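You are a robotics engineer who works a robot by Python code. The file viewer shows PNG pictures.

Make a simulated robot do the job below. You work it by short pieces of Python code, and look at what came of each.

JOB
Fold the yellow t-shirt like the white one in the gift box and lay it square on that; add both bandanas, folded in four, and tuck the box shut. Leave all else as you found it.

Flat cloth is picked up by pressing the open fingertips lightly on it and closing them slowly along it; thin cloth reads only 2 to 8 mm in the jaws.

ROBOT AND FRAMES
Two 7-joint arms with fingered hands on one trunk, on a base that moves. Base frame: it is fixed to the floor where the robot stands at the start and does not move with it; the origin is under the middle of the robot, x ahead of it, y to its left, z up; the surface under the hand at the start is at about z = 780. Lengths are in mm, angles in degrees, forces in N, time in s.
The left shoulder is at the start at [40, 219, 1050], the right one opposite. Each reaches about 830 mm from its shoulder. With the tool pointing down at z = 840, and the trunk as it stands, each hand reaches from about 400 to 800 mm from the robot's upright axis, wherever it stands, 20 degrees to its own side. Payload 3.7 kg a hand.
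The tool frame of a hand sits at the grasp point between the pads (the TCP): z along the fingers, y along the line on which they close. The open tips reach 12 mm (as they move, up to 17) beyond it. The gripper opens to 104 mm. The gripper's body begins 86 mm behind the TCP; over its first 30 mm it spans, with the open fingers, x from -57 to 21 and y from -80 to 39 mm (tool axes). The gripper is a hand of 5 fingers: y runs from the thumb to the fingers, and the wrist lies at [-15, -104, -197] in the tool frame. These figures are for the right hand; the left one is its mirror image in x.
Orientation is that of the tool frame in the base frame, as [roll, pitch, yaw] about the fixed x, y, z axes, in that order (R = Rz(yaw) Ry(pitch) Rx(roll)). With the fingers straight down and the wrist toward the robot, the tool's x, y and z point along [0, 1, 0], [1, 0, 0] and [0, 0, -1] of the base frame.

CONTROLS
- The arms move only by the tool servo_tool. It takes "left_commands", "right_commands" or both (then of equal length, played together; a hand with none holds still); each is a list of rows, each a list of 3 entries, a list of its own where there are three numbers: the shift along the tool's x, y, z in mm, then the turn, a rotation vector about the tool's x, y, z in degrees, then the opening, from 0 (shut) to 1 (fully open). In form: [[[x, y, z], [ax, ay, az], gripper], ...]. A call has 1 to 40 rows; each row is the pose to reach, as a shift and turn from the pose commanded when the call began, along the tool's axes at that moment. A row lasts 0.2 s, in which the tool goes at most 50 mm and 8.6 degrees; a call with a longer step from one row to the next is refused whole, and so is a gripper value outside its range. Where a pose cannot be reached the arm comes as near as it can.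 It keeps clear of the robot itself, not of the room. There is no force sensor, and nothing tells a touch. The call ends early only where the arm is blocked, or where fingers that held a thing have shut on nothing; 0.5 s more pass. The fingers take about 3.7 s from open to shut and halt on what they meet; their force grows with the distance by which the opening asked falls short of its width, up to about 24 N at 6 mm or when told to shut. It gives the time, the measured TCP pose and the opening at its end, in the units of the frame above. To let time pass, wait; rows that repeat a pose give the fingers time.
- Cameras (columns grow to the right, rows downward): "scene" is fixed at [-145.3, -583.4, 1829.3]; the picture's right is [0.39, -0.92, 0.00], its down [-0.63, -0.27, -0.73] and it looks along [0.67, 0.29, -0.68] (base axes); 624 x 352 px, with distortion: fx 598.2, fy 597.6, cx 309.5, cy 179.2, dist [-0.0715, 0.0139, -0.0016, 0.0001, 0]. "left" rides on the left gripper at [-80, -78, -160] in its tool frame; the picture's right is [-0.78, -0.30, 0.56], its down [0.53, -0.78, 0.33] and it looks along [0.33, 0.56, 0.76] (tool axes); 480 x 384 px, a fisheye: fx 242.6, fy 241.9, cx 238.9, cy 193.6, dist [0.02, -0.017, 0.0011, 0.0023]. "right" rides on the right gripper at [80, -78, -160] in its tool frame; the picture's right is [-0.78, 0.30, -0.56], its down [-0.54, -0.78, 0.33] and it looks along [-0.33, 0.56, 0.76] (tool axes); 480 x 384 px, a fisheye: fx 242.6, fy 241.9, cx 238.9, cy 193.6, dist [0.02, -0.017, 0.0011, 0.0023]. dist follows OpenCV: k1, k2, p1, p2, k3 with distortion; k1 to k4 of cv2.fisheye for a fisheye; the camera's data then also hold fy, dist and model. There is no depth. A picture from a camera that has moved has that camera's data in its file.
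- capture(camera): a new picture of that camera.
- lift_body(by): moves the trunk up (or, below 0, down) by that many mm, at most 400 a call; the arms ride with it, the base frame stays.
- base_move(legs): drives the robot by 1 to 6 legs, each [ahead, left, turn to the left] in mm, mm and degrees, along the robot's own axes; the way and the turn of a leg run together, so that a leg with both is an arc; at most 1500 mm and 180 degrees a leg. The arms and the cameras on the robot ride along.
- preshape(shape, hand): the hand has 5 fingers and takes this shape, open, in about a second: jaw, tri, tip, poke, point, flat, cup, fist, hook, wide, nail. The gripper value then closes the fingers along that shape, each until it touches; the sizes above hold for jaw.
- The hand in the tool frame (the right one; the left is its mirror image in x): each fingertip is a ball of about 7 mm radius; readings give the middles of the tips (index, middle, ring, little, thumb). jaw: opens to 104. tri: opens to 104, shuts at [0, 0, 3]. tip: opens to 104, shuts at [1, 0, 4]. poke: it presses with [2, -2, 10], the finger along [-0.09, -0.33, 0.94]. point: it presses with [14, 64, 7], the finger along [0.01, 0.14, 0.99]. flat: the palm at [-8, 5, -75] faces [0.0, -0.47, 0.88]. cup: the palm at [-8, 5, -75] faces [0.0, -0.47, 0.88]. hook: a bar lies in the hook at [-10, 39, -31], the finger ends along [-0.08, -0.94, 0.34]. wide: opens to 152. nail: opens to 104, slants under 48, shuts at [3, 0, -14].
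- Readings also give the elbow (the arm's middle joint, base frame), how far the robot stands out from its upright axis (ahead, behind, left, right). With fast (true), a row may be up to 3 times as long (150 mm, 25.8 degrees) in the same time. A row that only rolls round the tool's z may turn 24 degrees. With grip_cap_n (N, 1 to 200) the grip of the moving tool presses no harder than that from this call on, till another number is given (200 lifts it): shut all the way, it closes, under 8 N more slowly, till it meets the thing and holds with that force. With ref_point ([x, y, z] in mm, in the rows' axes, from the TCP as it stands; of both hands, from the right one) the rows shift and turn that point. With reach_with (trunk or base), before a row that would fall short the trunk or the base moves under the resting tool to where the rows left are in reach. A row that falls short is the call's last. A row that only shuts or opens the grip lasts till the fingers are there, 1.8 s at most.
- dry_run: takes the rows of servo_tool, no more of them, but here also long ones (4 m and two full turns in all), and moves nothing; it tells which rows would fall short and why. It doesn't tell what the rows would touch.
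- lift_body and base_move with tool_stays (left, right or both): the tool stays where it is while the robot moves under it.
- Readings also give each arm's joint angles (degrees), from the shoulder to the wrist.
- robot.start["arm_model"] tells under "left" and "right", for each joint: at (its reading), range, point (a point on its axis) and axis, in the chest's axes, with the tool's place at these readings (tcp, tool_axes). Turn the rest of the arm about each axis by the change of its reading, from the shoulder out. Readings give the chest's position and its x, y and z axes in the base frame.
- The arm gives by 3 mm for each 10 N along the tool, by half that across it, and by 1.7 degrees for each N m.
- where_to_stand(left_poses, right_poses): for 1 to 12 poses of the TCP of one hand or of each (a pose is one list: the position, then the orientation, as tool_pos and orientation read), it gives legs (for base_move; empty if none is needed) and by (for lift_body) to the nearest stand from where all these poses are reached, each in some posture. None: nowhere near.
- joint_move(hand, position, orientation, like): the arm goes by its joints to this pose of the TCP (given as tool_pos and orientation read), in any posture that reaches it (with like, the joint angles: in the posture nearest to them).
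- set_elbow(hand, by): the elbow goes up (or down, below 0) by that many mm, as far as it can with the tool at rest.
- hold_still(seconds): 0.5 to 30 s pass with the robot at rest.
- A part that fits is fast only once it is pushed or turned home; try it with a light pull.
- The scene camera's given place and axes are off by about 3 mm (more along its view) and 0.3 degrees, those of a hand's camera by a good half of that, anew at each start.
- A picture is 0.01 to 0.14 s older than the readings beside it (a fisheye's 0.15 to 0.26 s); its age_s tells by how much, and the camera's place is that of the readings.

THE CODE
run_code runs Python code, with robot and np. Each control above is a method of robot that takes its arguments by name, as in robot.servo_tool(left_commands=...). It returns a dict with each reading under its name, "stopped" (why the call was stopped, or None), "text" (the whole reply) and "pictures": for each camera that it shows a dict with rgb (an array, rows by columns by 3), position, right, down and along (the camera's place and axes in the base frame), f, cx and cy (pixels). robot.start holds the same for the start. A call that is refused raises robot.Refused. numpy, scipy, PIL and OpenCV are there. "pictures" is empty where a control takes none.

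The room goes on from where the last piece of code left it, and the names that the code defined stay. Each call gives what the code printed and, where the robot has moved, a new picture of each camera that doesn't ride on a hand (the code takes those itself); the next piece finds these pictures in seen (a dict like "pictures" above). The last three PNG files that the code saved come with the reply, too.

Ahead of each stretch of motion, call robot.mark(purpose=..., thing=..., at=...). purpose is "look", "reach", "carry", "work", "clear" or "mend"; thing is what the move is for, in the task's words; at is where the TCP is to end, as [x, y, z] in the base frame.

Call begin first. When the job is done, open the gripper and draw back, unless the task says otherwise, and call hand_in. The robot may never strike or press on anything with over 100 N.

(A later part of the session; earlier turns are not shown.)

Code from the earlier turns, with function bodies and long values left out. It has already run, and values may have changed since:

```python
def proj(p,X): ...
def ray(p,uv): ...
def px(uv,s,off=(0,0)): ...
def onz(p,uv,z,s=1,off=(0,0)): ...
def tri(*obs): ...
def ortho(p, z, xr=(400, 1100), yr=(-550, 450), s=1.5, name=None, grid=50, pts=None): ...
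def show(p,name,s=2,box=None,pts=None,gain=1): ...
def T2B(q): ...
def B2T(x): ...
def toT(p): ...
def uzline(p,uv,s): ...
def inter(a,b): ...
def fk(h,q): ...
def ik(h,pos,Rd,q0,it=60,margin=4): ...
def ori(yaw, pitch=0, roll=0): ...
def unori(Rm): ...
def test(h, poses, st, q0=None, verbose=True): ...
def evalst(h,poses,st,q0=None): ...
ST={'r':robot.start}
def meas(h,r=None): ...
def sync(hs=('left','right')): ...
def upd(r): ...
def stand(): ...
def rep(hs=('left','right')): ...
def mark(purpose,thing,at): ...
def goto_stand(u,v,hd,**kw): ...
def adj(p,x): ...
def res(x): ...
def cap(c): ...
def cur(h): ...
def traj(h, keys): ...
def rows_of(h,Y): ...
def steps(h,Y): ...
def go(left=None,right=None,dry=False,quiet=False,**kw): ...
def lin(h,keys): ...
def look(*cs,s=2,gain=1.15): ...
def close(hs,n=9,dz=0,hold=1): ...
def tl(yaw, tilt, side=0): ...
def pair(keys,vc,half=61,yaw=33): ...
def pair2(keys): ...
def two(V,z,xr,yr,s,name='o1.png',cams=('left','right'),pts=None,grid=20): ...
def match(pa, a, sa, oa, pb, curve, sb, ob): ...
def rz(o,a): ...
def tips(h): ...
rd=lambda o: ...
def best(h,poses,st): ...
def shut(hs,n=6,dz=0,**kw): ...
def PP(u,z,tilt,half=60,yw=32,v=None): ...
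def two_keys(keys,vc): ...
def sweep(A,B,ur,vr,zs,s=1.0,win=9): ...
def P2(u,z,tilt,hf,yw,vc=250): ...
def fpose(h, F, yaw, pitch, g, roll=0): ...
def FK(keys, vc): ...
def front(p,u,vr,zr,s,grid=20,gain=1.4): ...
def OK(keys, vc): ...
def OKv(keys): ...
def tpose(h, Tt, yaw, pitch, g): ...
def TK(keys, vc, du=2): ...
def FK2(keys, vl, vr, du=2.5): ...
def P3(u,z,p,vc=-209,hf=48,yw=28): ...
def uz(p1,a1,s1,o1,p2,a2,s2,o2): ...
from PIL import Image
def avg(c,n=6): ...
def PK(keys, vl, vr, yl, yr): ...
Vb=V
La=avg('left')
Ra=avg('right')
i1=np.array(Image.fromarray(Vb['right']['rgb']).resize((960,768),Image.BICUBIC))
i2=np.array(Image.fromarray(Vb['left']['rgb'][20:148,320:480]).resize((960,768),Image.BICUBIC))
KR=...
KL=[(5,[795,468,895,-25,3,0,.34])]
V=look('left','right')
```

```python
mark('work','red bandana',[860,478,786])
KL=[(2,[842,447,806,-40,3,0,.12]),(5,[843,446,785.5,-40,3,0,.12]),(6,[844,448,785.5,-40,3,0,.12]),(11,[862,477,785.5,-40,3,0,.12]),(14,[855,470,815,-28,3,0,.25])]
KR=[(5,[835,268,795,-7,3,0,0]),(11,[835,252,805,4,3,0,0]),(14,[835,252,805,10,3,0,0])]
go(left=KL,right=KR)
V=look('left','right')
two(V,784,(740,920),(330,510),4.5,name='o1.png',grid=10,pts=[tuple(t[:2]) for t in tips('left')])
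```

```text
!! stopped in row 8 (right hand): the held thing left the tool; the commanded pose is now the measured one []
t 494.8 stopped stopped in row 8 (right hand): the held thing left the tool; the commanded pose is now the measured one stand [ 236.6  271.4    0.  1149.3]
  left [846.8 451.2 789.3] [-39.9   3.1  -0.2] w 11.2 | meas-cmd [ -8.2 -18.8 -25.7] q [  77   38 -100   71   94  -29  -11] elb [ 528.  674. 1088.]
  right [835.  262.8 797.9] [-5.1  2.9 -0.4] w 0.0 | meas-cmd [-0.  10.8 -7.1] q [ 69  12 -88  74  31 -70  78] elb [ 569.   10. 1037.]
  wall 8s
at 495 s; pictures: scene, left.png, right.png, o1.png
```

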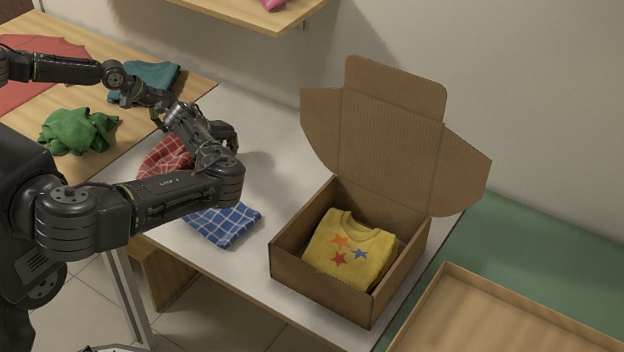

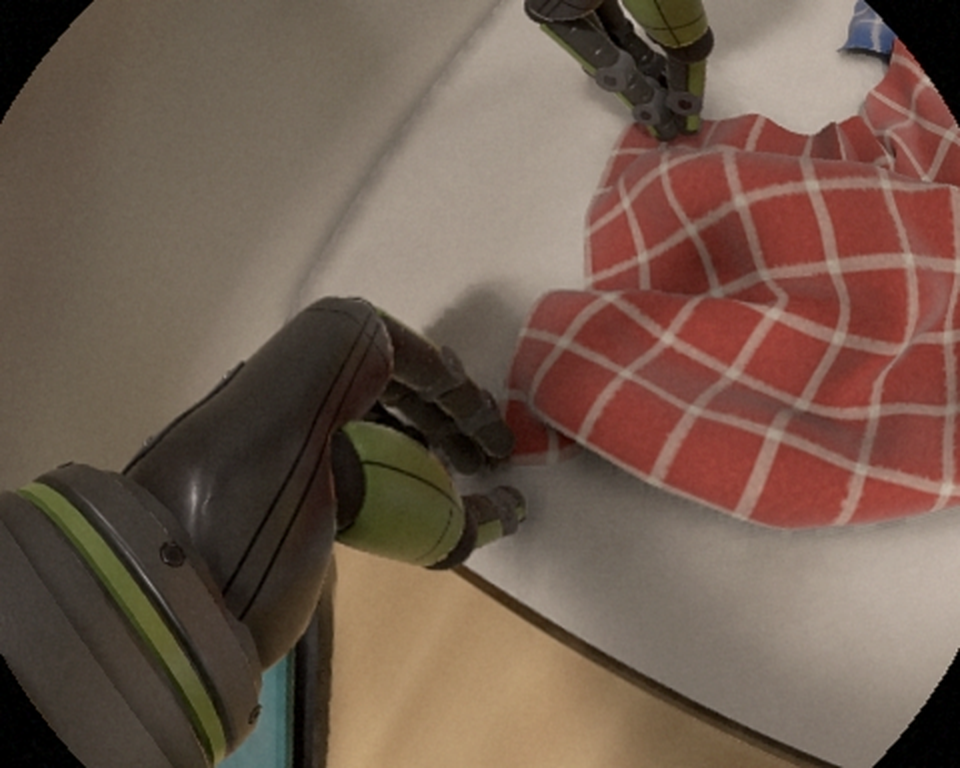

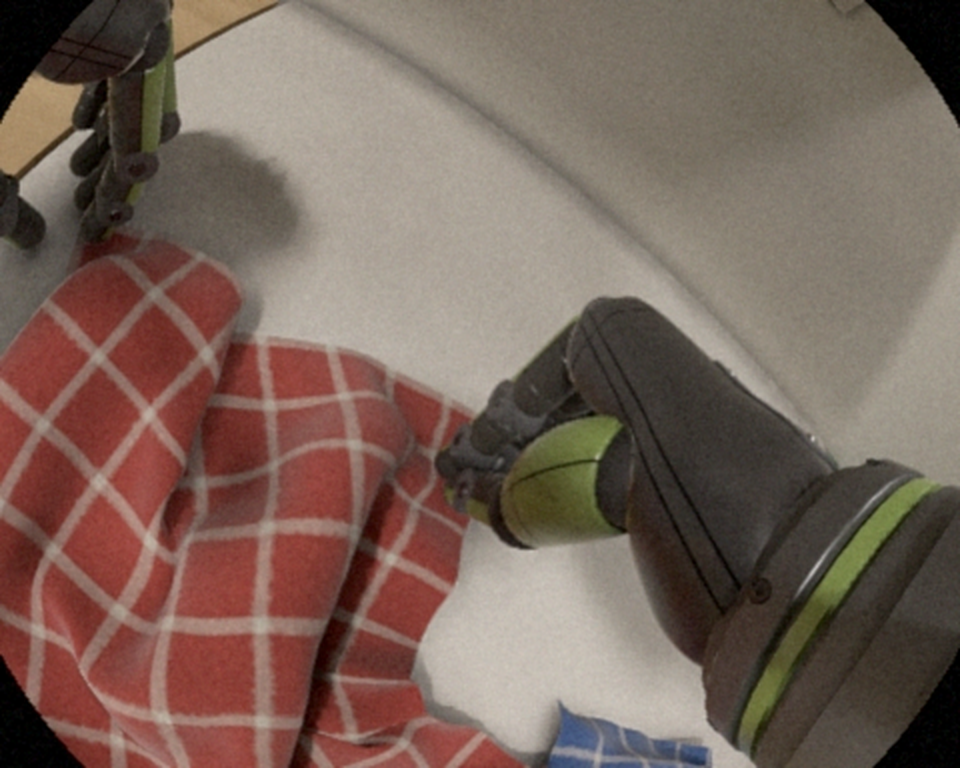

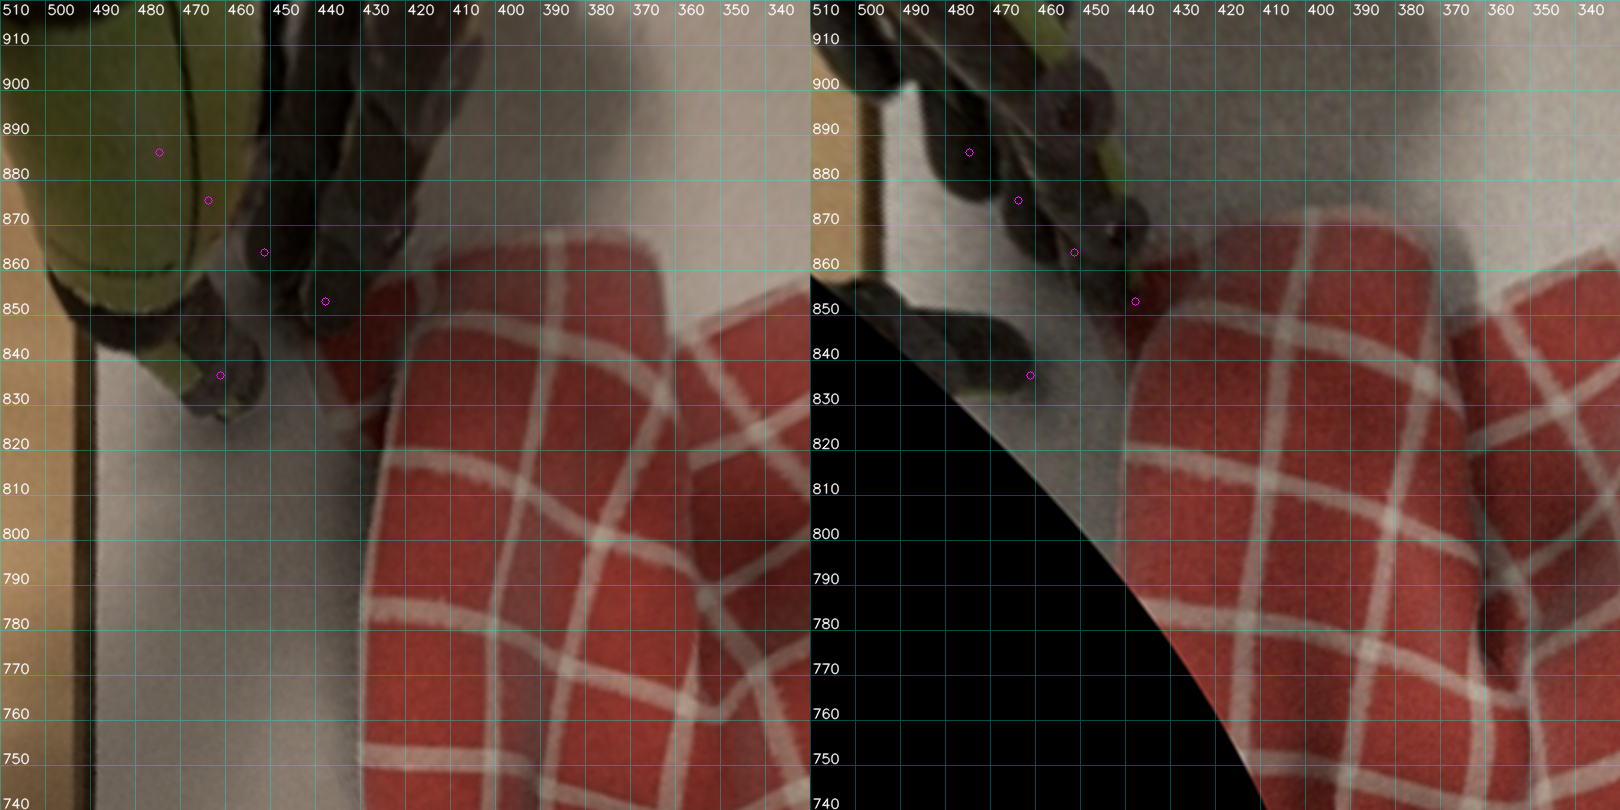

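```python
sync()
mark('mend','red bandana',[862,474,786])
KL=[(1,[846,450,796,-40,1,3,.12]),(3,[843,445,794,-40,-1,6,.12]),(5,[843,445,785.5,-40,-1,6,.12]),(7,[843,446,785.5,-40,-1,6,.12]),(12,[862,474,785.5,-40,-1,6,.12]),(13,[862,474,787,-40,-1,6,.12]),(16,[853,468,818,-32,3,0,.25])]
KR=[(3,[833,262,812,-3,3,0,.25]),(8,[828,255,825,5,3,0,.45])]
go(left=KL,right=KR)
V=look('left','right')
two(V,784,(720,920),(210,510),2.8,name='o1.png',grid=10,pts=[tuple(t[:2]) for t in list(tips('left'))+list(tips('right'))])
```

```text
t 499.0 stopped None stand [ 236.6  271.5    0.  1149.1]
  left [852.6 468.7 817.5] [-32.2   3.2   0.1] w 27.1 | meas-cmd [-0.4  0.7 -0.5] q [  83   41 -105   76   85  -30    6] elb [ 525.  685. 1113.]
  right [827.4 254.8 825.2] [ 5.   2.9 -0.3] w 45.5 | meas-cmd [-0.6 -0.2  0.2] q [ 71  18 -86  81  35 -67  68] elb [ 567.  -23. 1050.]
  wall 10s
at 499 s; pictures: scene, left.png, right.png, o1.png
```

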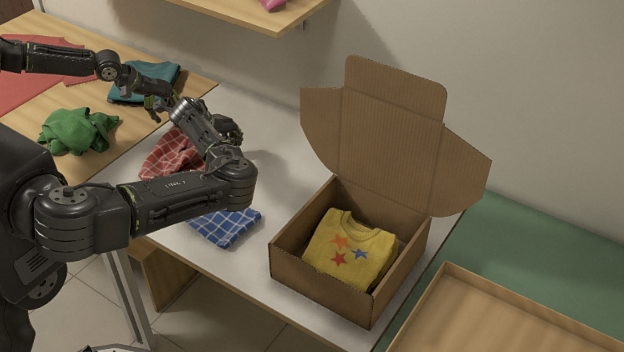

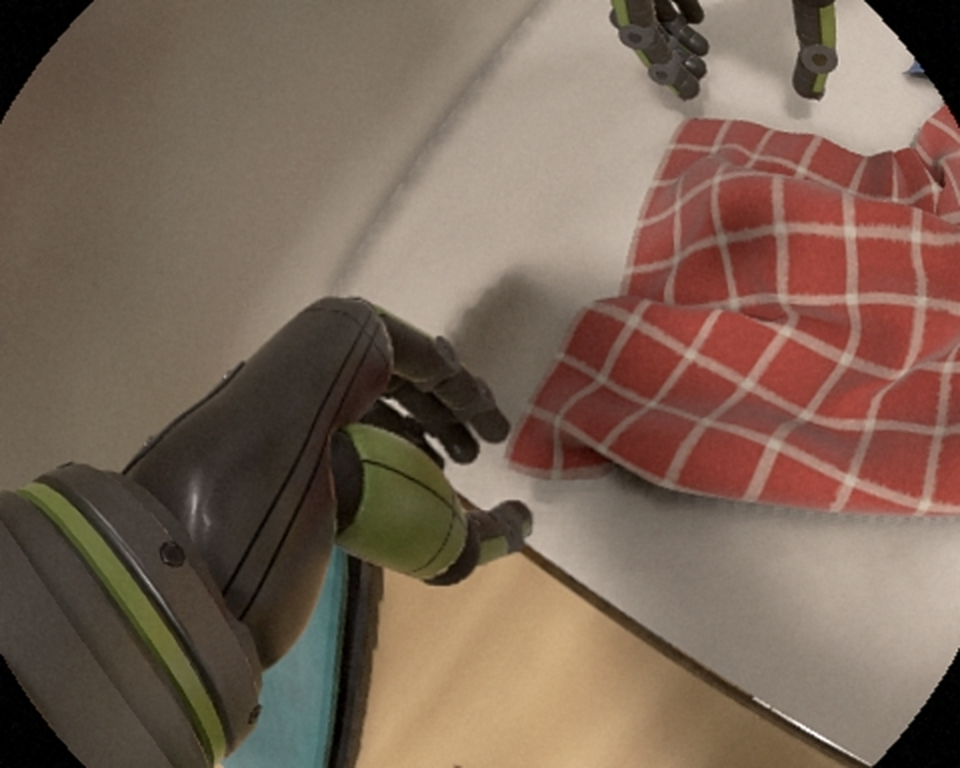

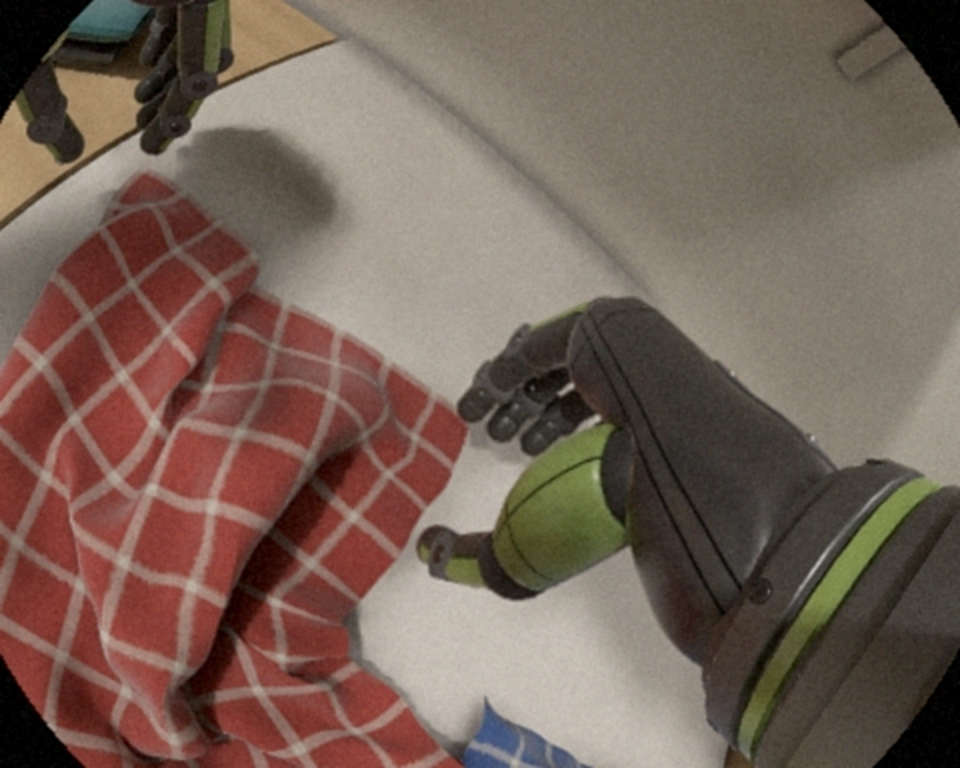

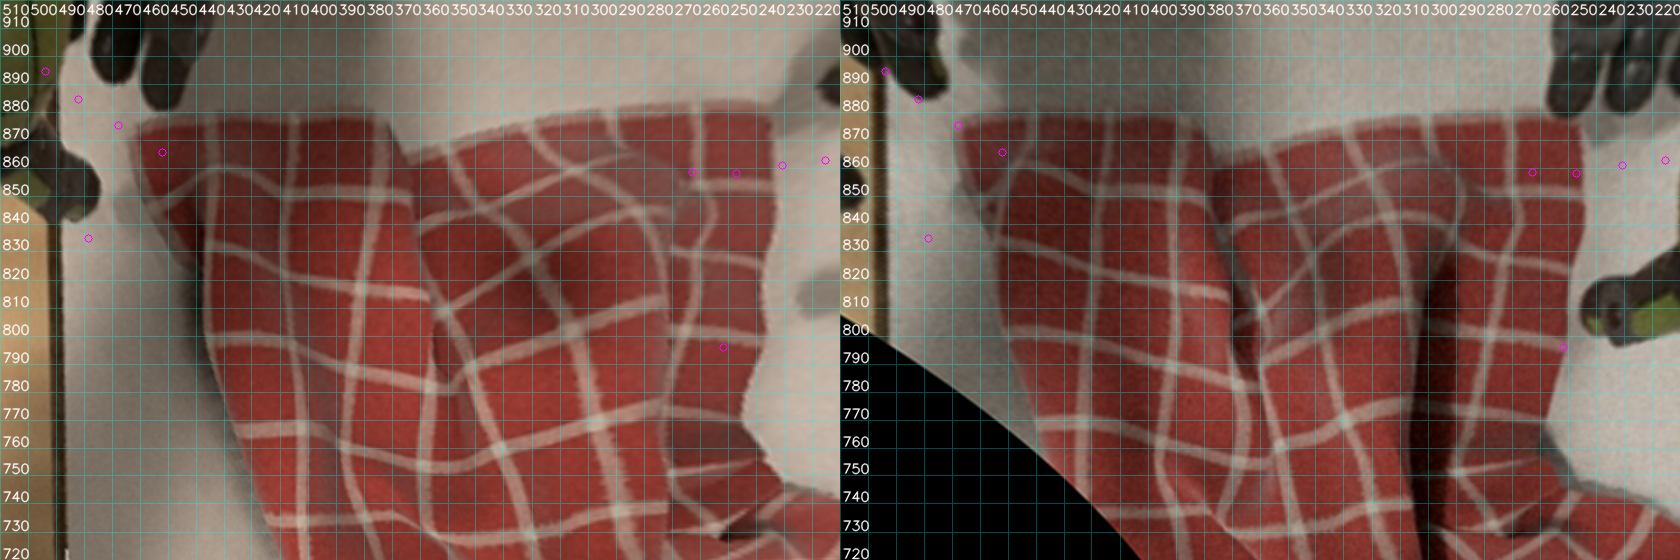

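```python
mark('reach','red bandana',[856,424,786])
KL=[(5,[856,432,825,-62,3,0,.34]),(8,[856,424,808,-72,3,0,.34]),(12,[856,424,786,-72,3,0,.34])]
KR=[(5,[845,268,828,42,3,0,.36]),(9,[853,275,808,63,3,0,.34]),(12,[853,275,790,63,3,0,.34])]
r=go(left=KL,right=KR,dry=True)
```

```text
{'left': (np.float64(9.0), np.float64(7.1)), 'right': (np.float64(7.2), np.float64(8.7))}
every row is in reach
left fingertips at the last pose, as now bent (base frame): [[915.0, 240.0, 782.0], [932.0, 243.0, 782.0], [949.0, 245.0, 786.0], [964.0, 245.0, 798.0], [916.0, 282.0, 781.0]]
right fingertips at the last pose, as now bent (base frame): [[902.0, 143.0, 788.0], [915.0, 132.0, 788.0], [929.0, 123.0, 792.0], [941.0, 113.0, 804.0], [869.0, 90.0, 786.0]]
at 499 s; pictures: scene
```

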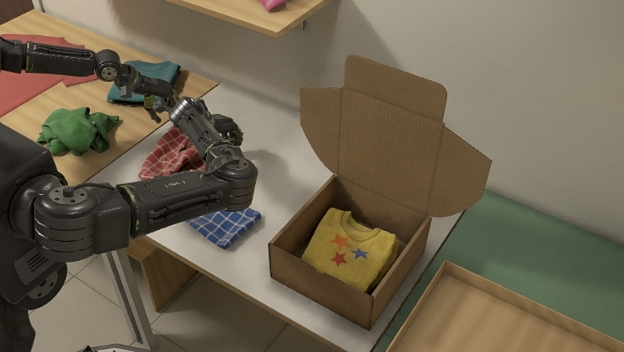

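```python
KL=[(6,[856,432,825,-62,3,0,.34]),(10,[856,424,808,-72,3,0,.34]),(13,[856,424,786,-72,3,0,.34])]
KR=[(6,[845,268,828,42,3,0,.36]),(10,[853,275,808,63,3,0,.34]),(13,[853,275,790,63,3,0,.34])]
go(left=KL,right=KR)
V0=look('left','right')
shut(['left','right'],8,grip_cap_n=12)
V=look('left','right')
```

```text
t 502.0 stopped None stand [ 236.6  271.4    0.  1149.5]
  left [856.  423.9 788.9] [-72.    3.3   0.1] w 36.6 | meas-cmd [-0.  -0.1  2.9] q [ 71  24 -85  42 120 -56 -71] elb [ 557.  606. 1057.]
  right [852.6 275.1 793. ] [63.   2.9 -0.2] w 35.6 | meas-cmd [-0.4  0.1  3. ] q [ 69  12 -80  48  94 -46 -37] elb [ 570.    9. 1040.]
  wall 5s
t 506.9 stopped None stand [ 236.6  271.4    0.  1149.5]
  left [855.5 423.5 787.2] [-72.    3.5  -0. ] w 7.6 | meas-cmd [-0.5 -0.5  1.2] q [ 71  25 -85  42 120 -56 -71] elb [ 556.  606. 1056.]
  right [853.  275.  791.6] [63.   3.  -0.2] w 0.0 | meas-cmd [-0.   0.   1.6] q [ 69  12 -80  49  94 -46 -37] elb [ 569.    9. 1040.]
  wall 20s
left [[-5.3, 9.7, 3.6], [10.3, 10.4, 3.3], [28.6, 6.3, 0.2], [43.3, 7.9, -11.6], [-1.5, -3.9, 2.1]]
right [[6.6, 4.3, 5.1], [-10.9, 0.1, 4.1], [-27.1, -0.7, 0.7], [-43.3, 2.1, -12.1], [-1.2, -1.5, 2.3]]
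at 507 s; pictures: scene, left.png, right.png
```

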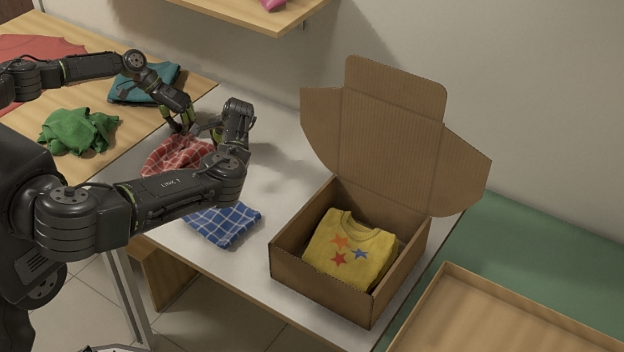

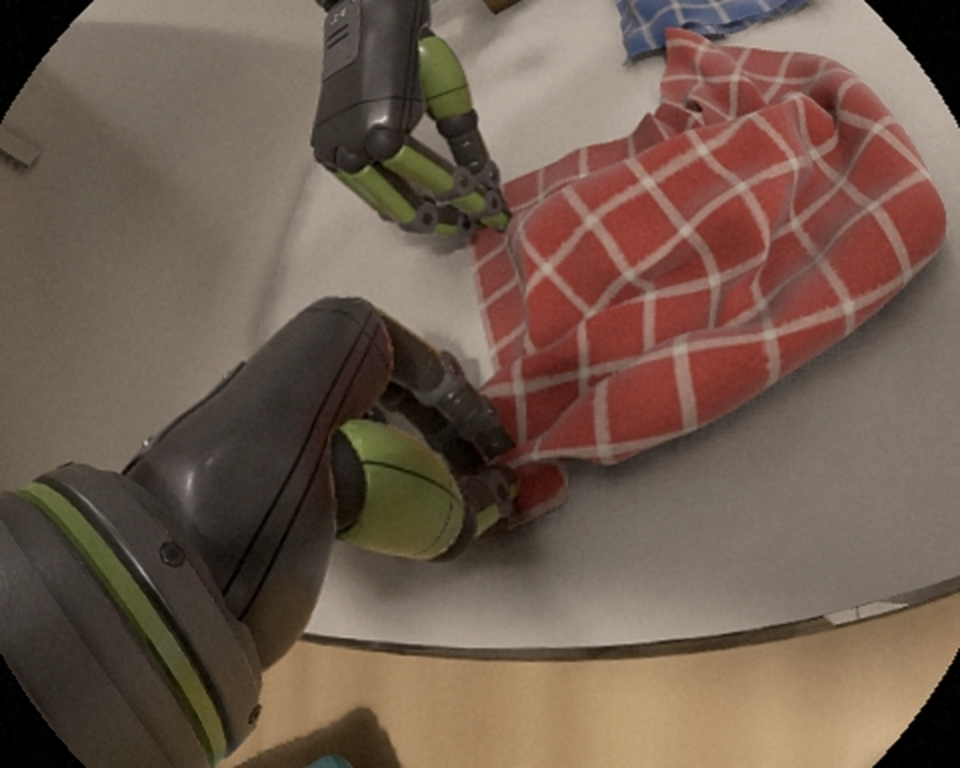

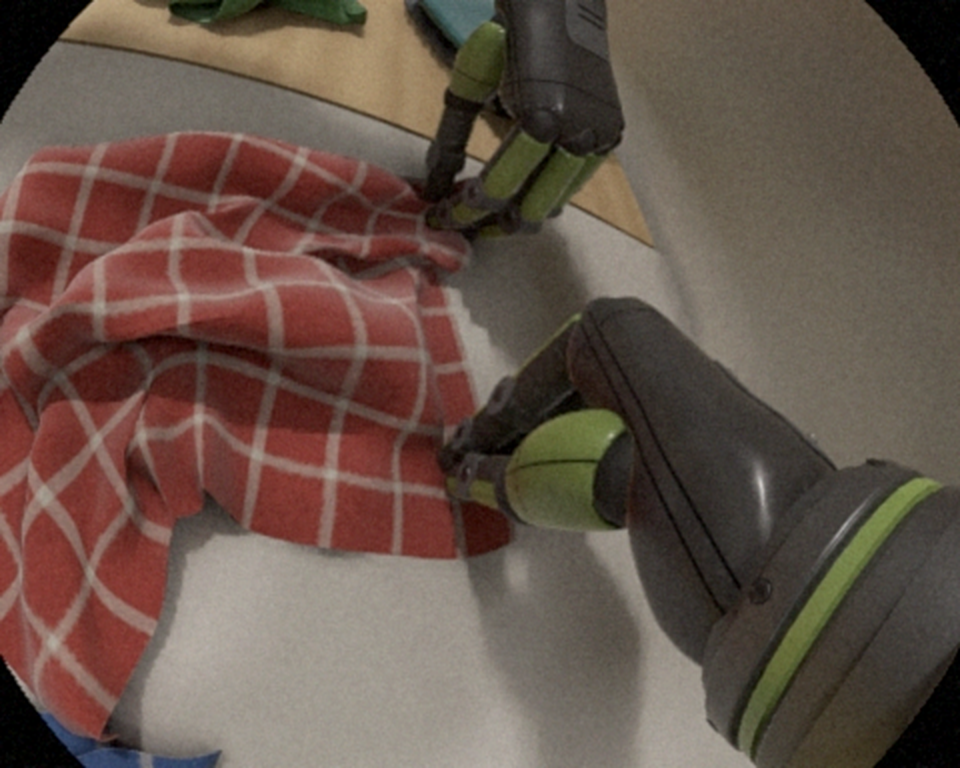

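```python
mark('mend','red bandana',[848,268,818])
go(right=[(2,[853,275,803,63,3,0,.1]),(5,[848,268,818,63,3,0,.45])],left=[(3,[856,424,794,-72,3,0,0])])
La=avg('left'); Ra=avg('right'); VV={'left':La,'right':Ra}
two(VV,784,(760,920),(200,380),4.6,name='o1.png',grid=10,pts=[tuple(t[:2]) for t in list(tips('right'))])
show(La,'a.png',s=10,box=(210,50,340,200),gain=1.8)
show(Ra,'b.png',s=10,box=(110,130,270,300),gain=1.8)
```

```text
t 508.5 stopped None stand [ 236.6  271.4    0.  1149.5]
  left [856.  423.9 792.7] [-72.    3.3   0. ] w 7.6 | meas-cmd [-0.  -0.1 -1.3] q [ 72  25 -85  43 119 -56 -70] elb [ 556.  609. 1060.]
  right [848.5 267.3 817.9] [63.   3.  -0.2] w 45.2 | meas-cmd [ 0.5 -0.7 -0.1] q [ 71  15 -80  56  92 -48 -32] elb [ 569.  -11. 1051.]
  wall 6s
at 509 s; pictures: scene, o1.png, a.png, b.png
```

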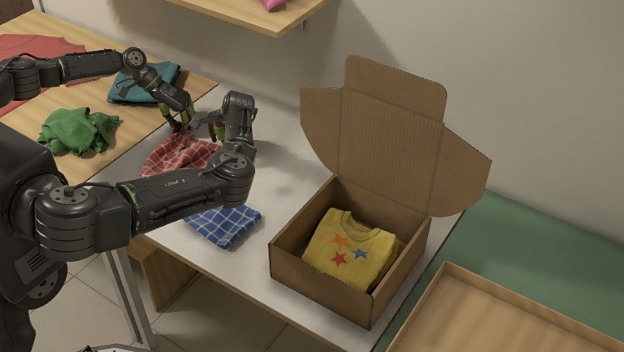

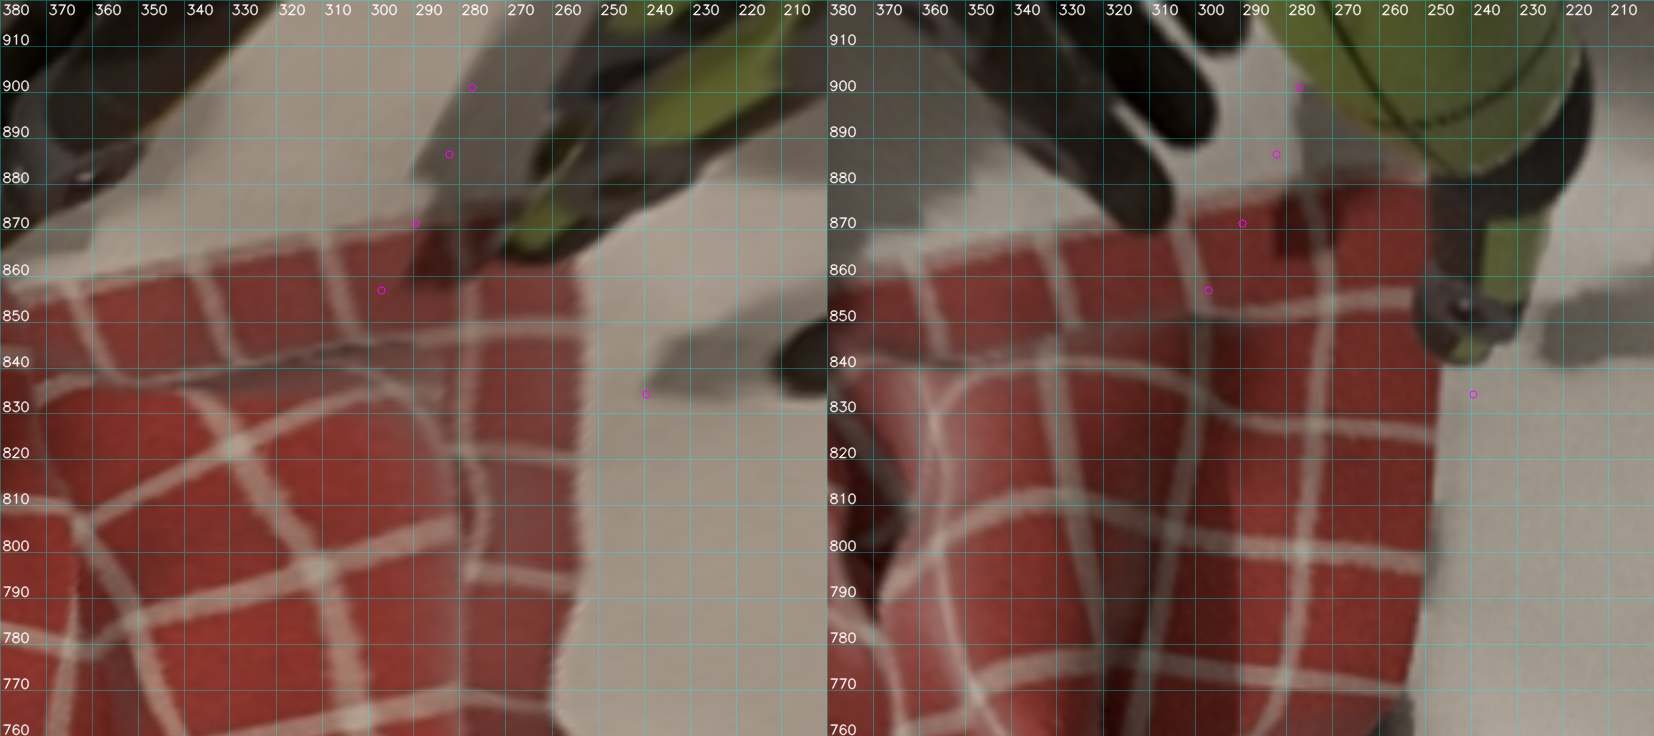

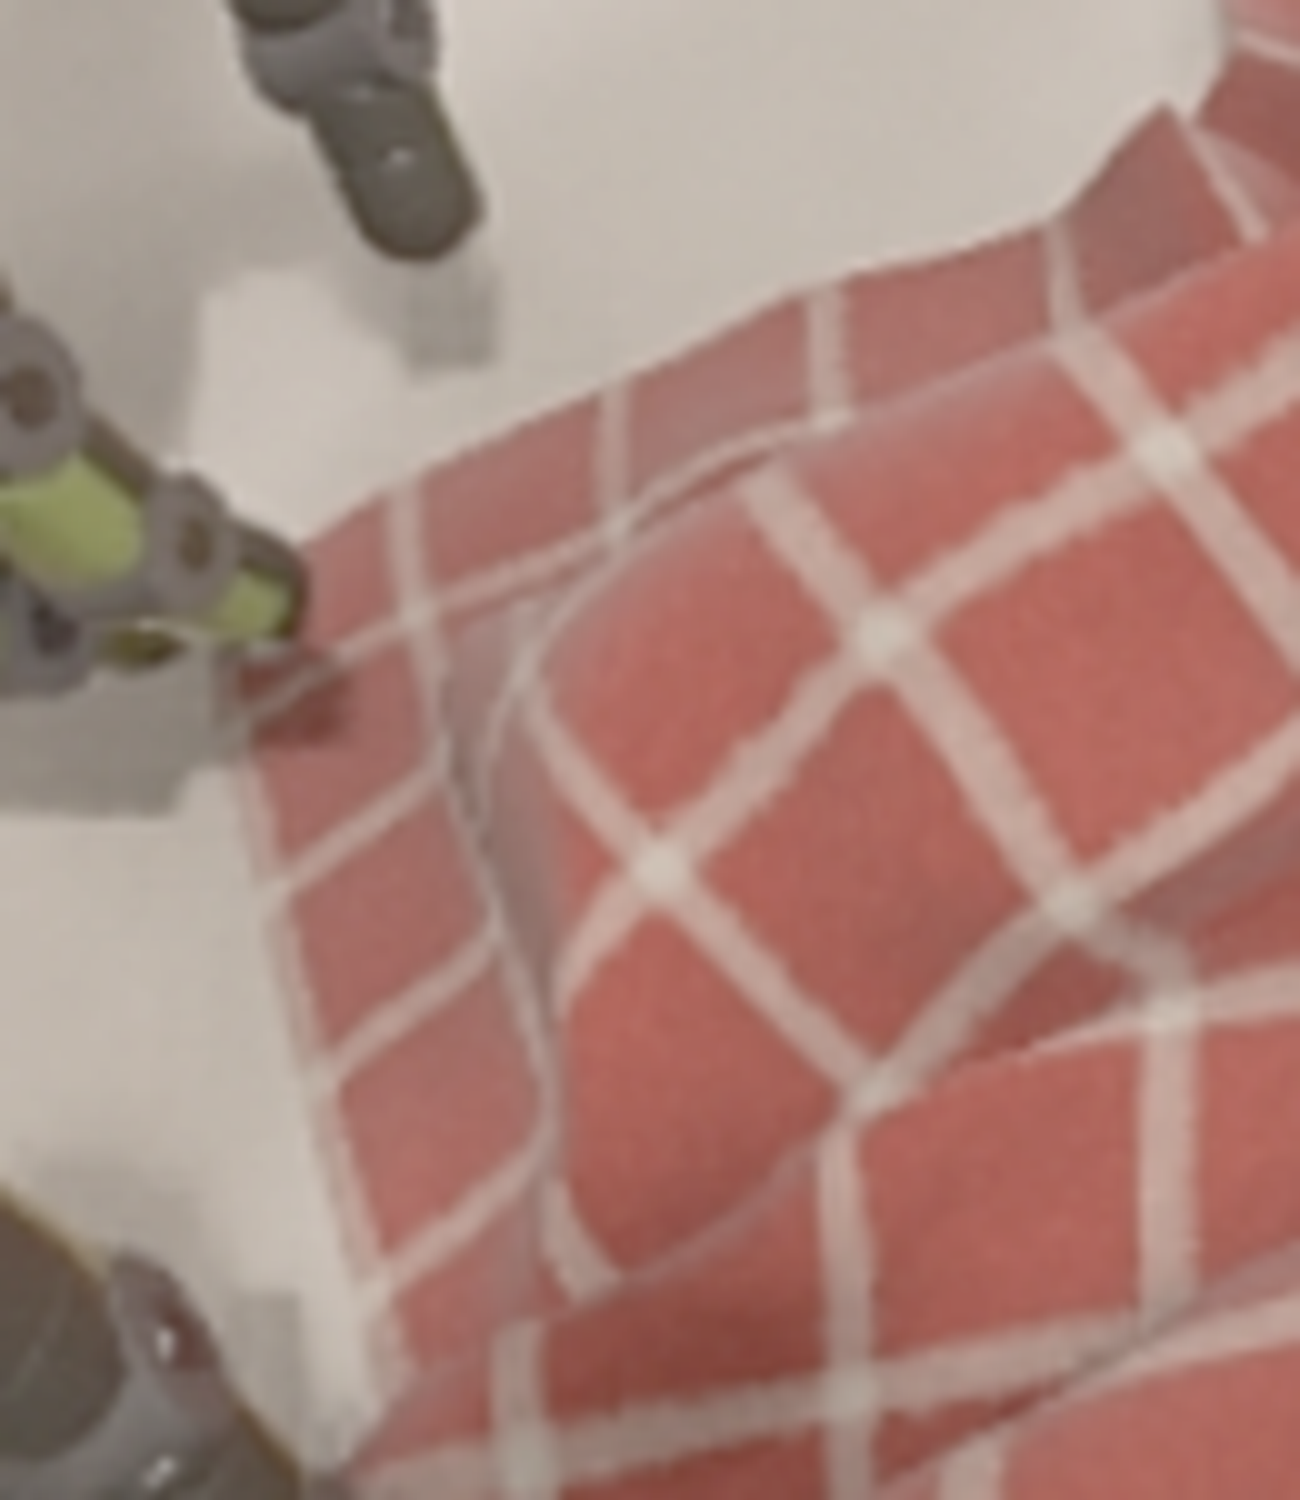

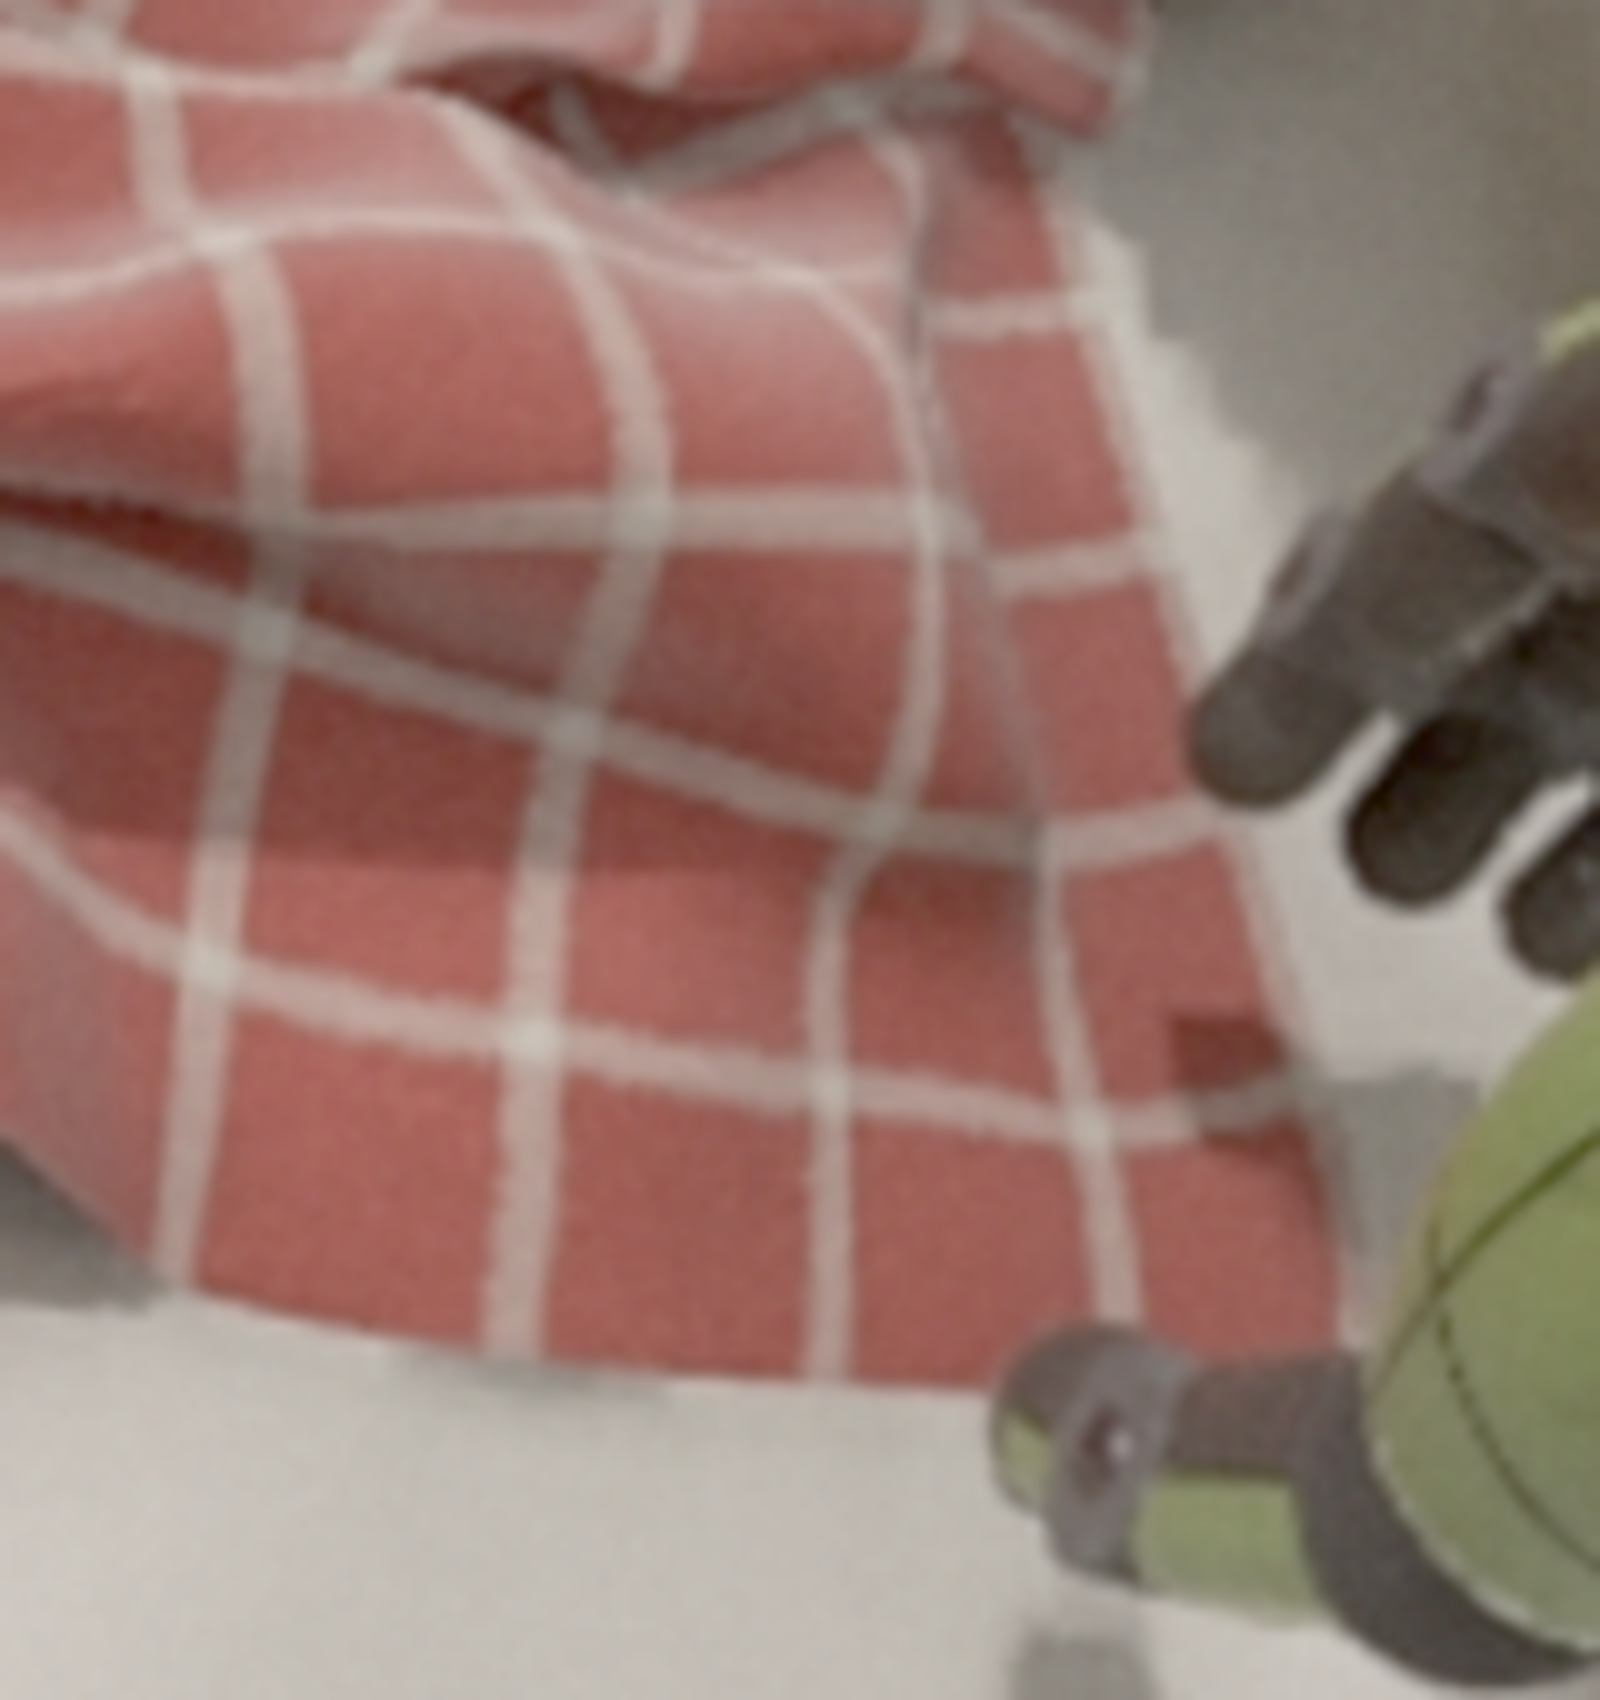

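```python
mark('mend','red bandana',[841,289,789])
go(right=[(5,[842,280,820,30,3,0,.4]),(9,[841,289,810,6,3,0,.38]),(12,[841,289,789,6,3,0,.38])])
print(ST['r']['right_fingertips'])
go(right=lin('right',[(5,[841,289,789,6,3,0,.17])]),grip_cap_n=12)
V=look('left','right')
```

```text
t 511.3 stopped None stand [ 236.6  271.4    0.  1149.5]
  right [840.7 289.5 794. ] [6.  2.8 0.3] w 39.6 | meas-cmd [-0.3  0.5  5. ] q [ 71  10 -91  70  36 -60  69] elb [ 573.   19. 1046.]
  wall 8s
[[6.1, 26.7, 3.9], [-10.8, 27.0, 3.9], [-26.6, 27.2, 1.3], [-44.2, 30.4, -12.0], [-1.1, -28.3, 2.9]]
t 513.8 stopped None stand [ 236.6  271.4    0.  1149.3]
  right [841.1 289.1 790.3] [6.  3.  0.2] w 17.5 | meas-cmd [0.1 0.1 1.3] q [ 70  10 -91  70  35 -60  70] elb [ 572.   19. 1044.]
  wall 9s
at 514 s; pictures: scene, left.png, right.png
```

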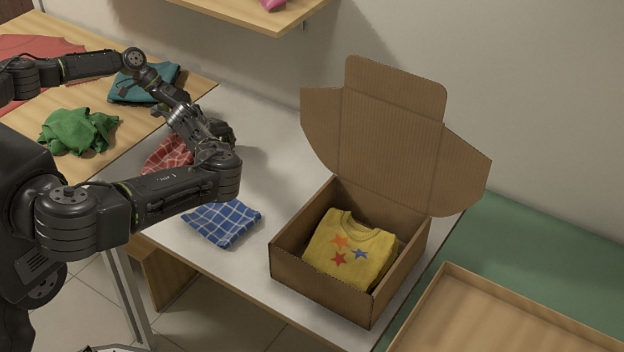

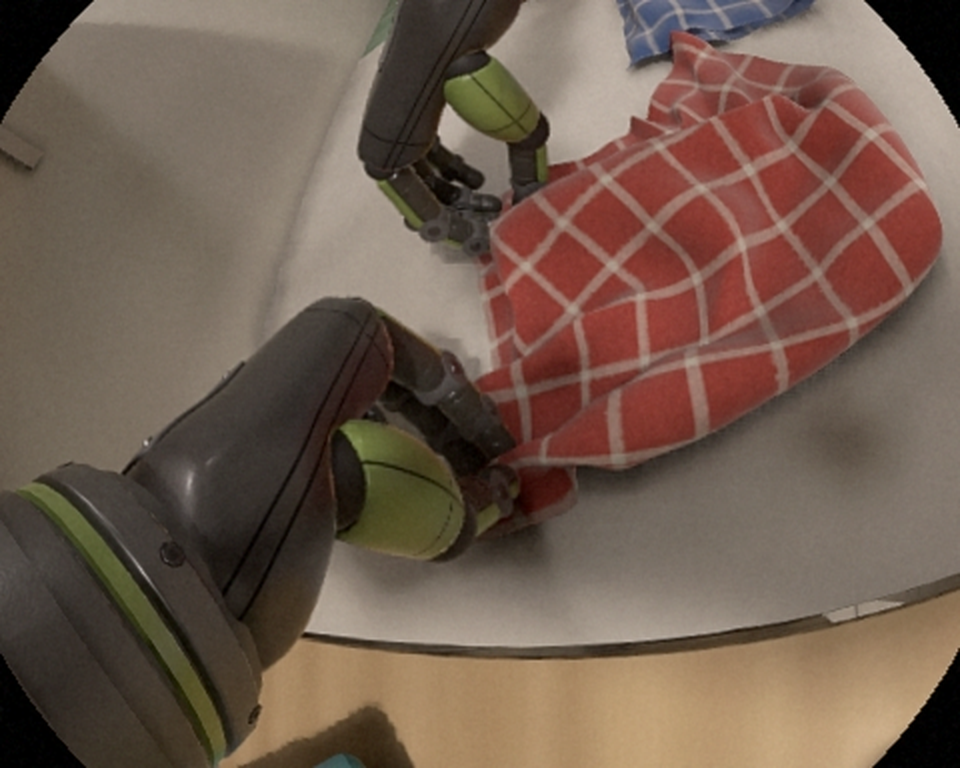

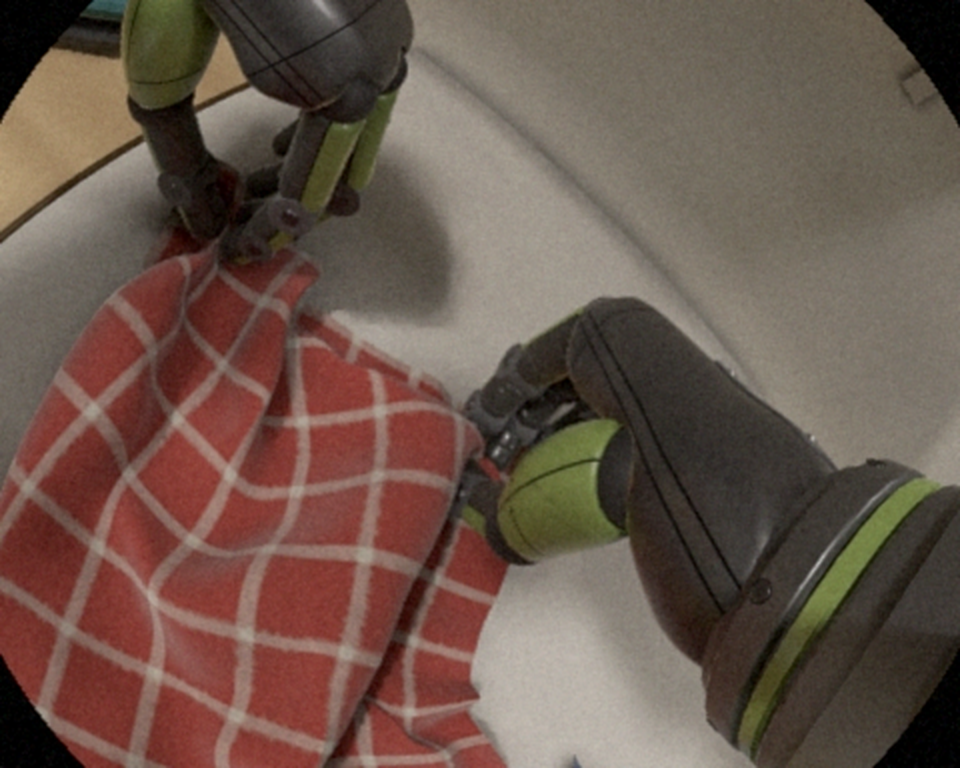

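```python
shut(['right'],4,grip_cap_n=12)
mark('work','red bandana',[735,418,1058])
KL=[(3,[850,426,830,-72,3,0,0]),(8,[795,425,930,-68,3,0,0]),(15,[738,418,1060,-62,3,0,0])]
KR=[(3,[836,280,828,6,3,0,0]),(8,[790,250,925,5,3,0,0]),(15,[735,230,1048,3,3,0,0])]
go(left=KL,right=KR)
V=look('scene','left','right')
```

```text
t 515.2 stopped None stand [ 236.6  271.4    0.  1149.3]
  right [841.1 288.9 791.3] [5.9 3.1 0.2] w 10.6 | meas-cmd [ 0.1 -0.1  2.3] q [ 71  10 -91  70  35 -60  70] elb [ 572.   18. 1045.]
  wall 6s
right [[6.2, 11.0, 3.0], [-11.0, 10.5, 2.0], [-27.1, 8.7, 0.5], [-43.0, 10.4, -12.2], [0.8, -3.3, -0.1]]
t 518.8 stopped None stand [ 236.6  271.4    0.  1149.4]
  left [ 737.3  419.2 1059.1] [-62.1   3.1  -0.1] w 7.6 | meas-cmd [-0.7  1.2 -0.9] q [102  51 -88  98 110 -62 -16] elb [ 486.  726. 1196.]
  right [ 734.1  229.3 1048. ] [2.9 3.1 0.1] w 5.9 | meas-cmd [-0.9 -0.7 -0. ] q [ 94  27 -77 109  59 -93  75] elb [ 565.  -73. 1175.]
  wall 23s
at 520 s; pictures: scene, scene_z.png, left.png, right.png
```

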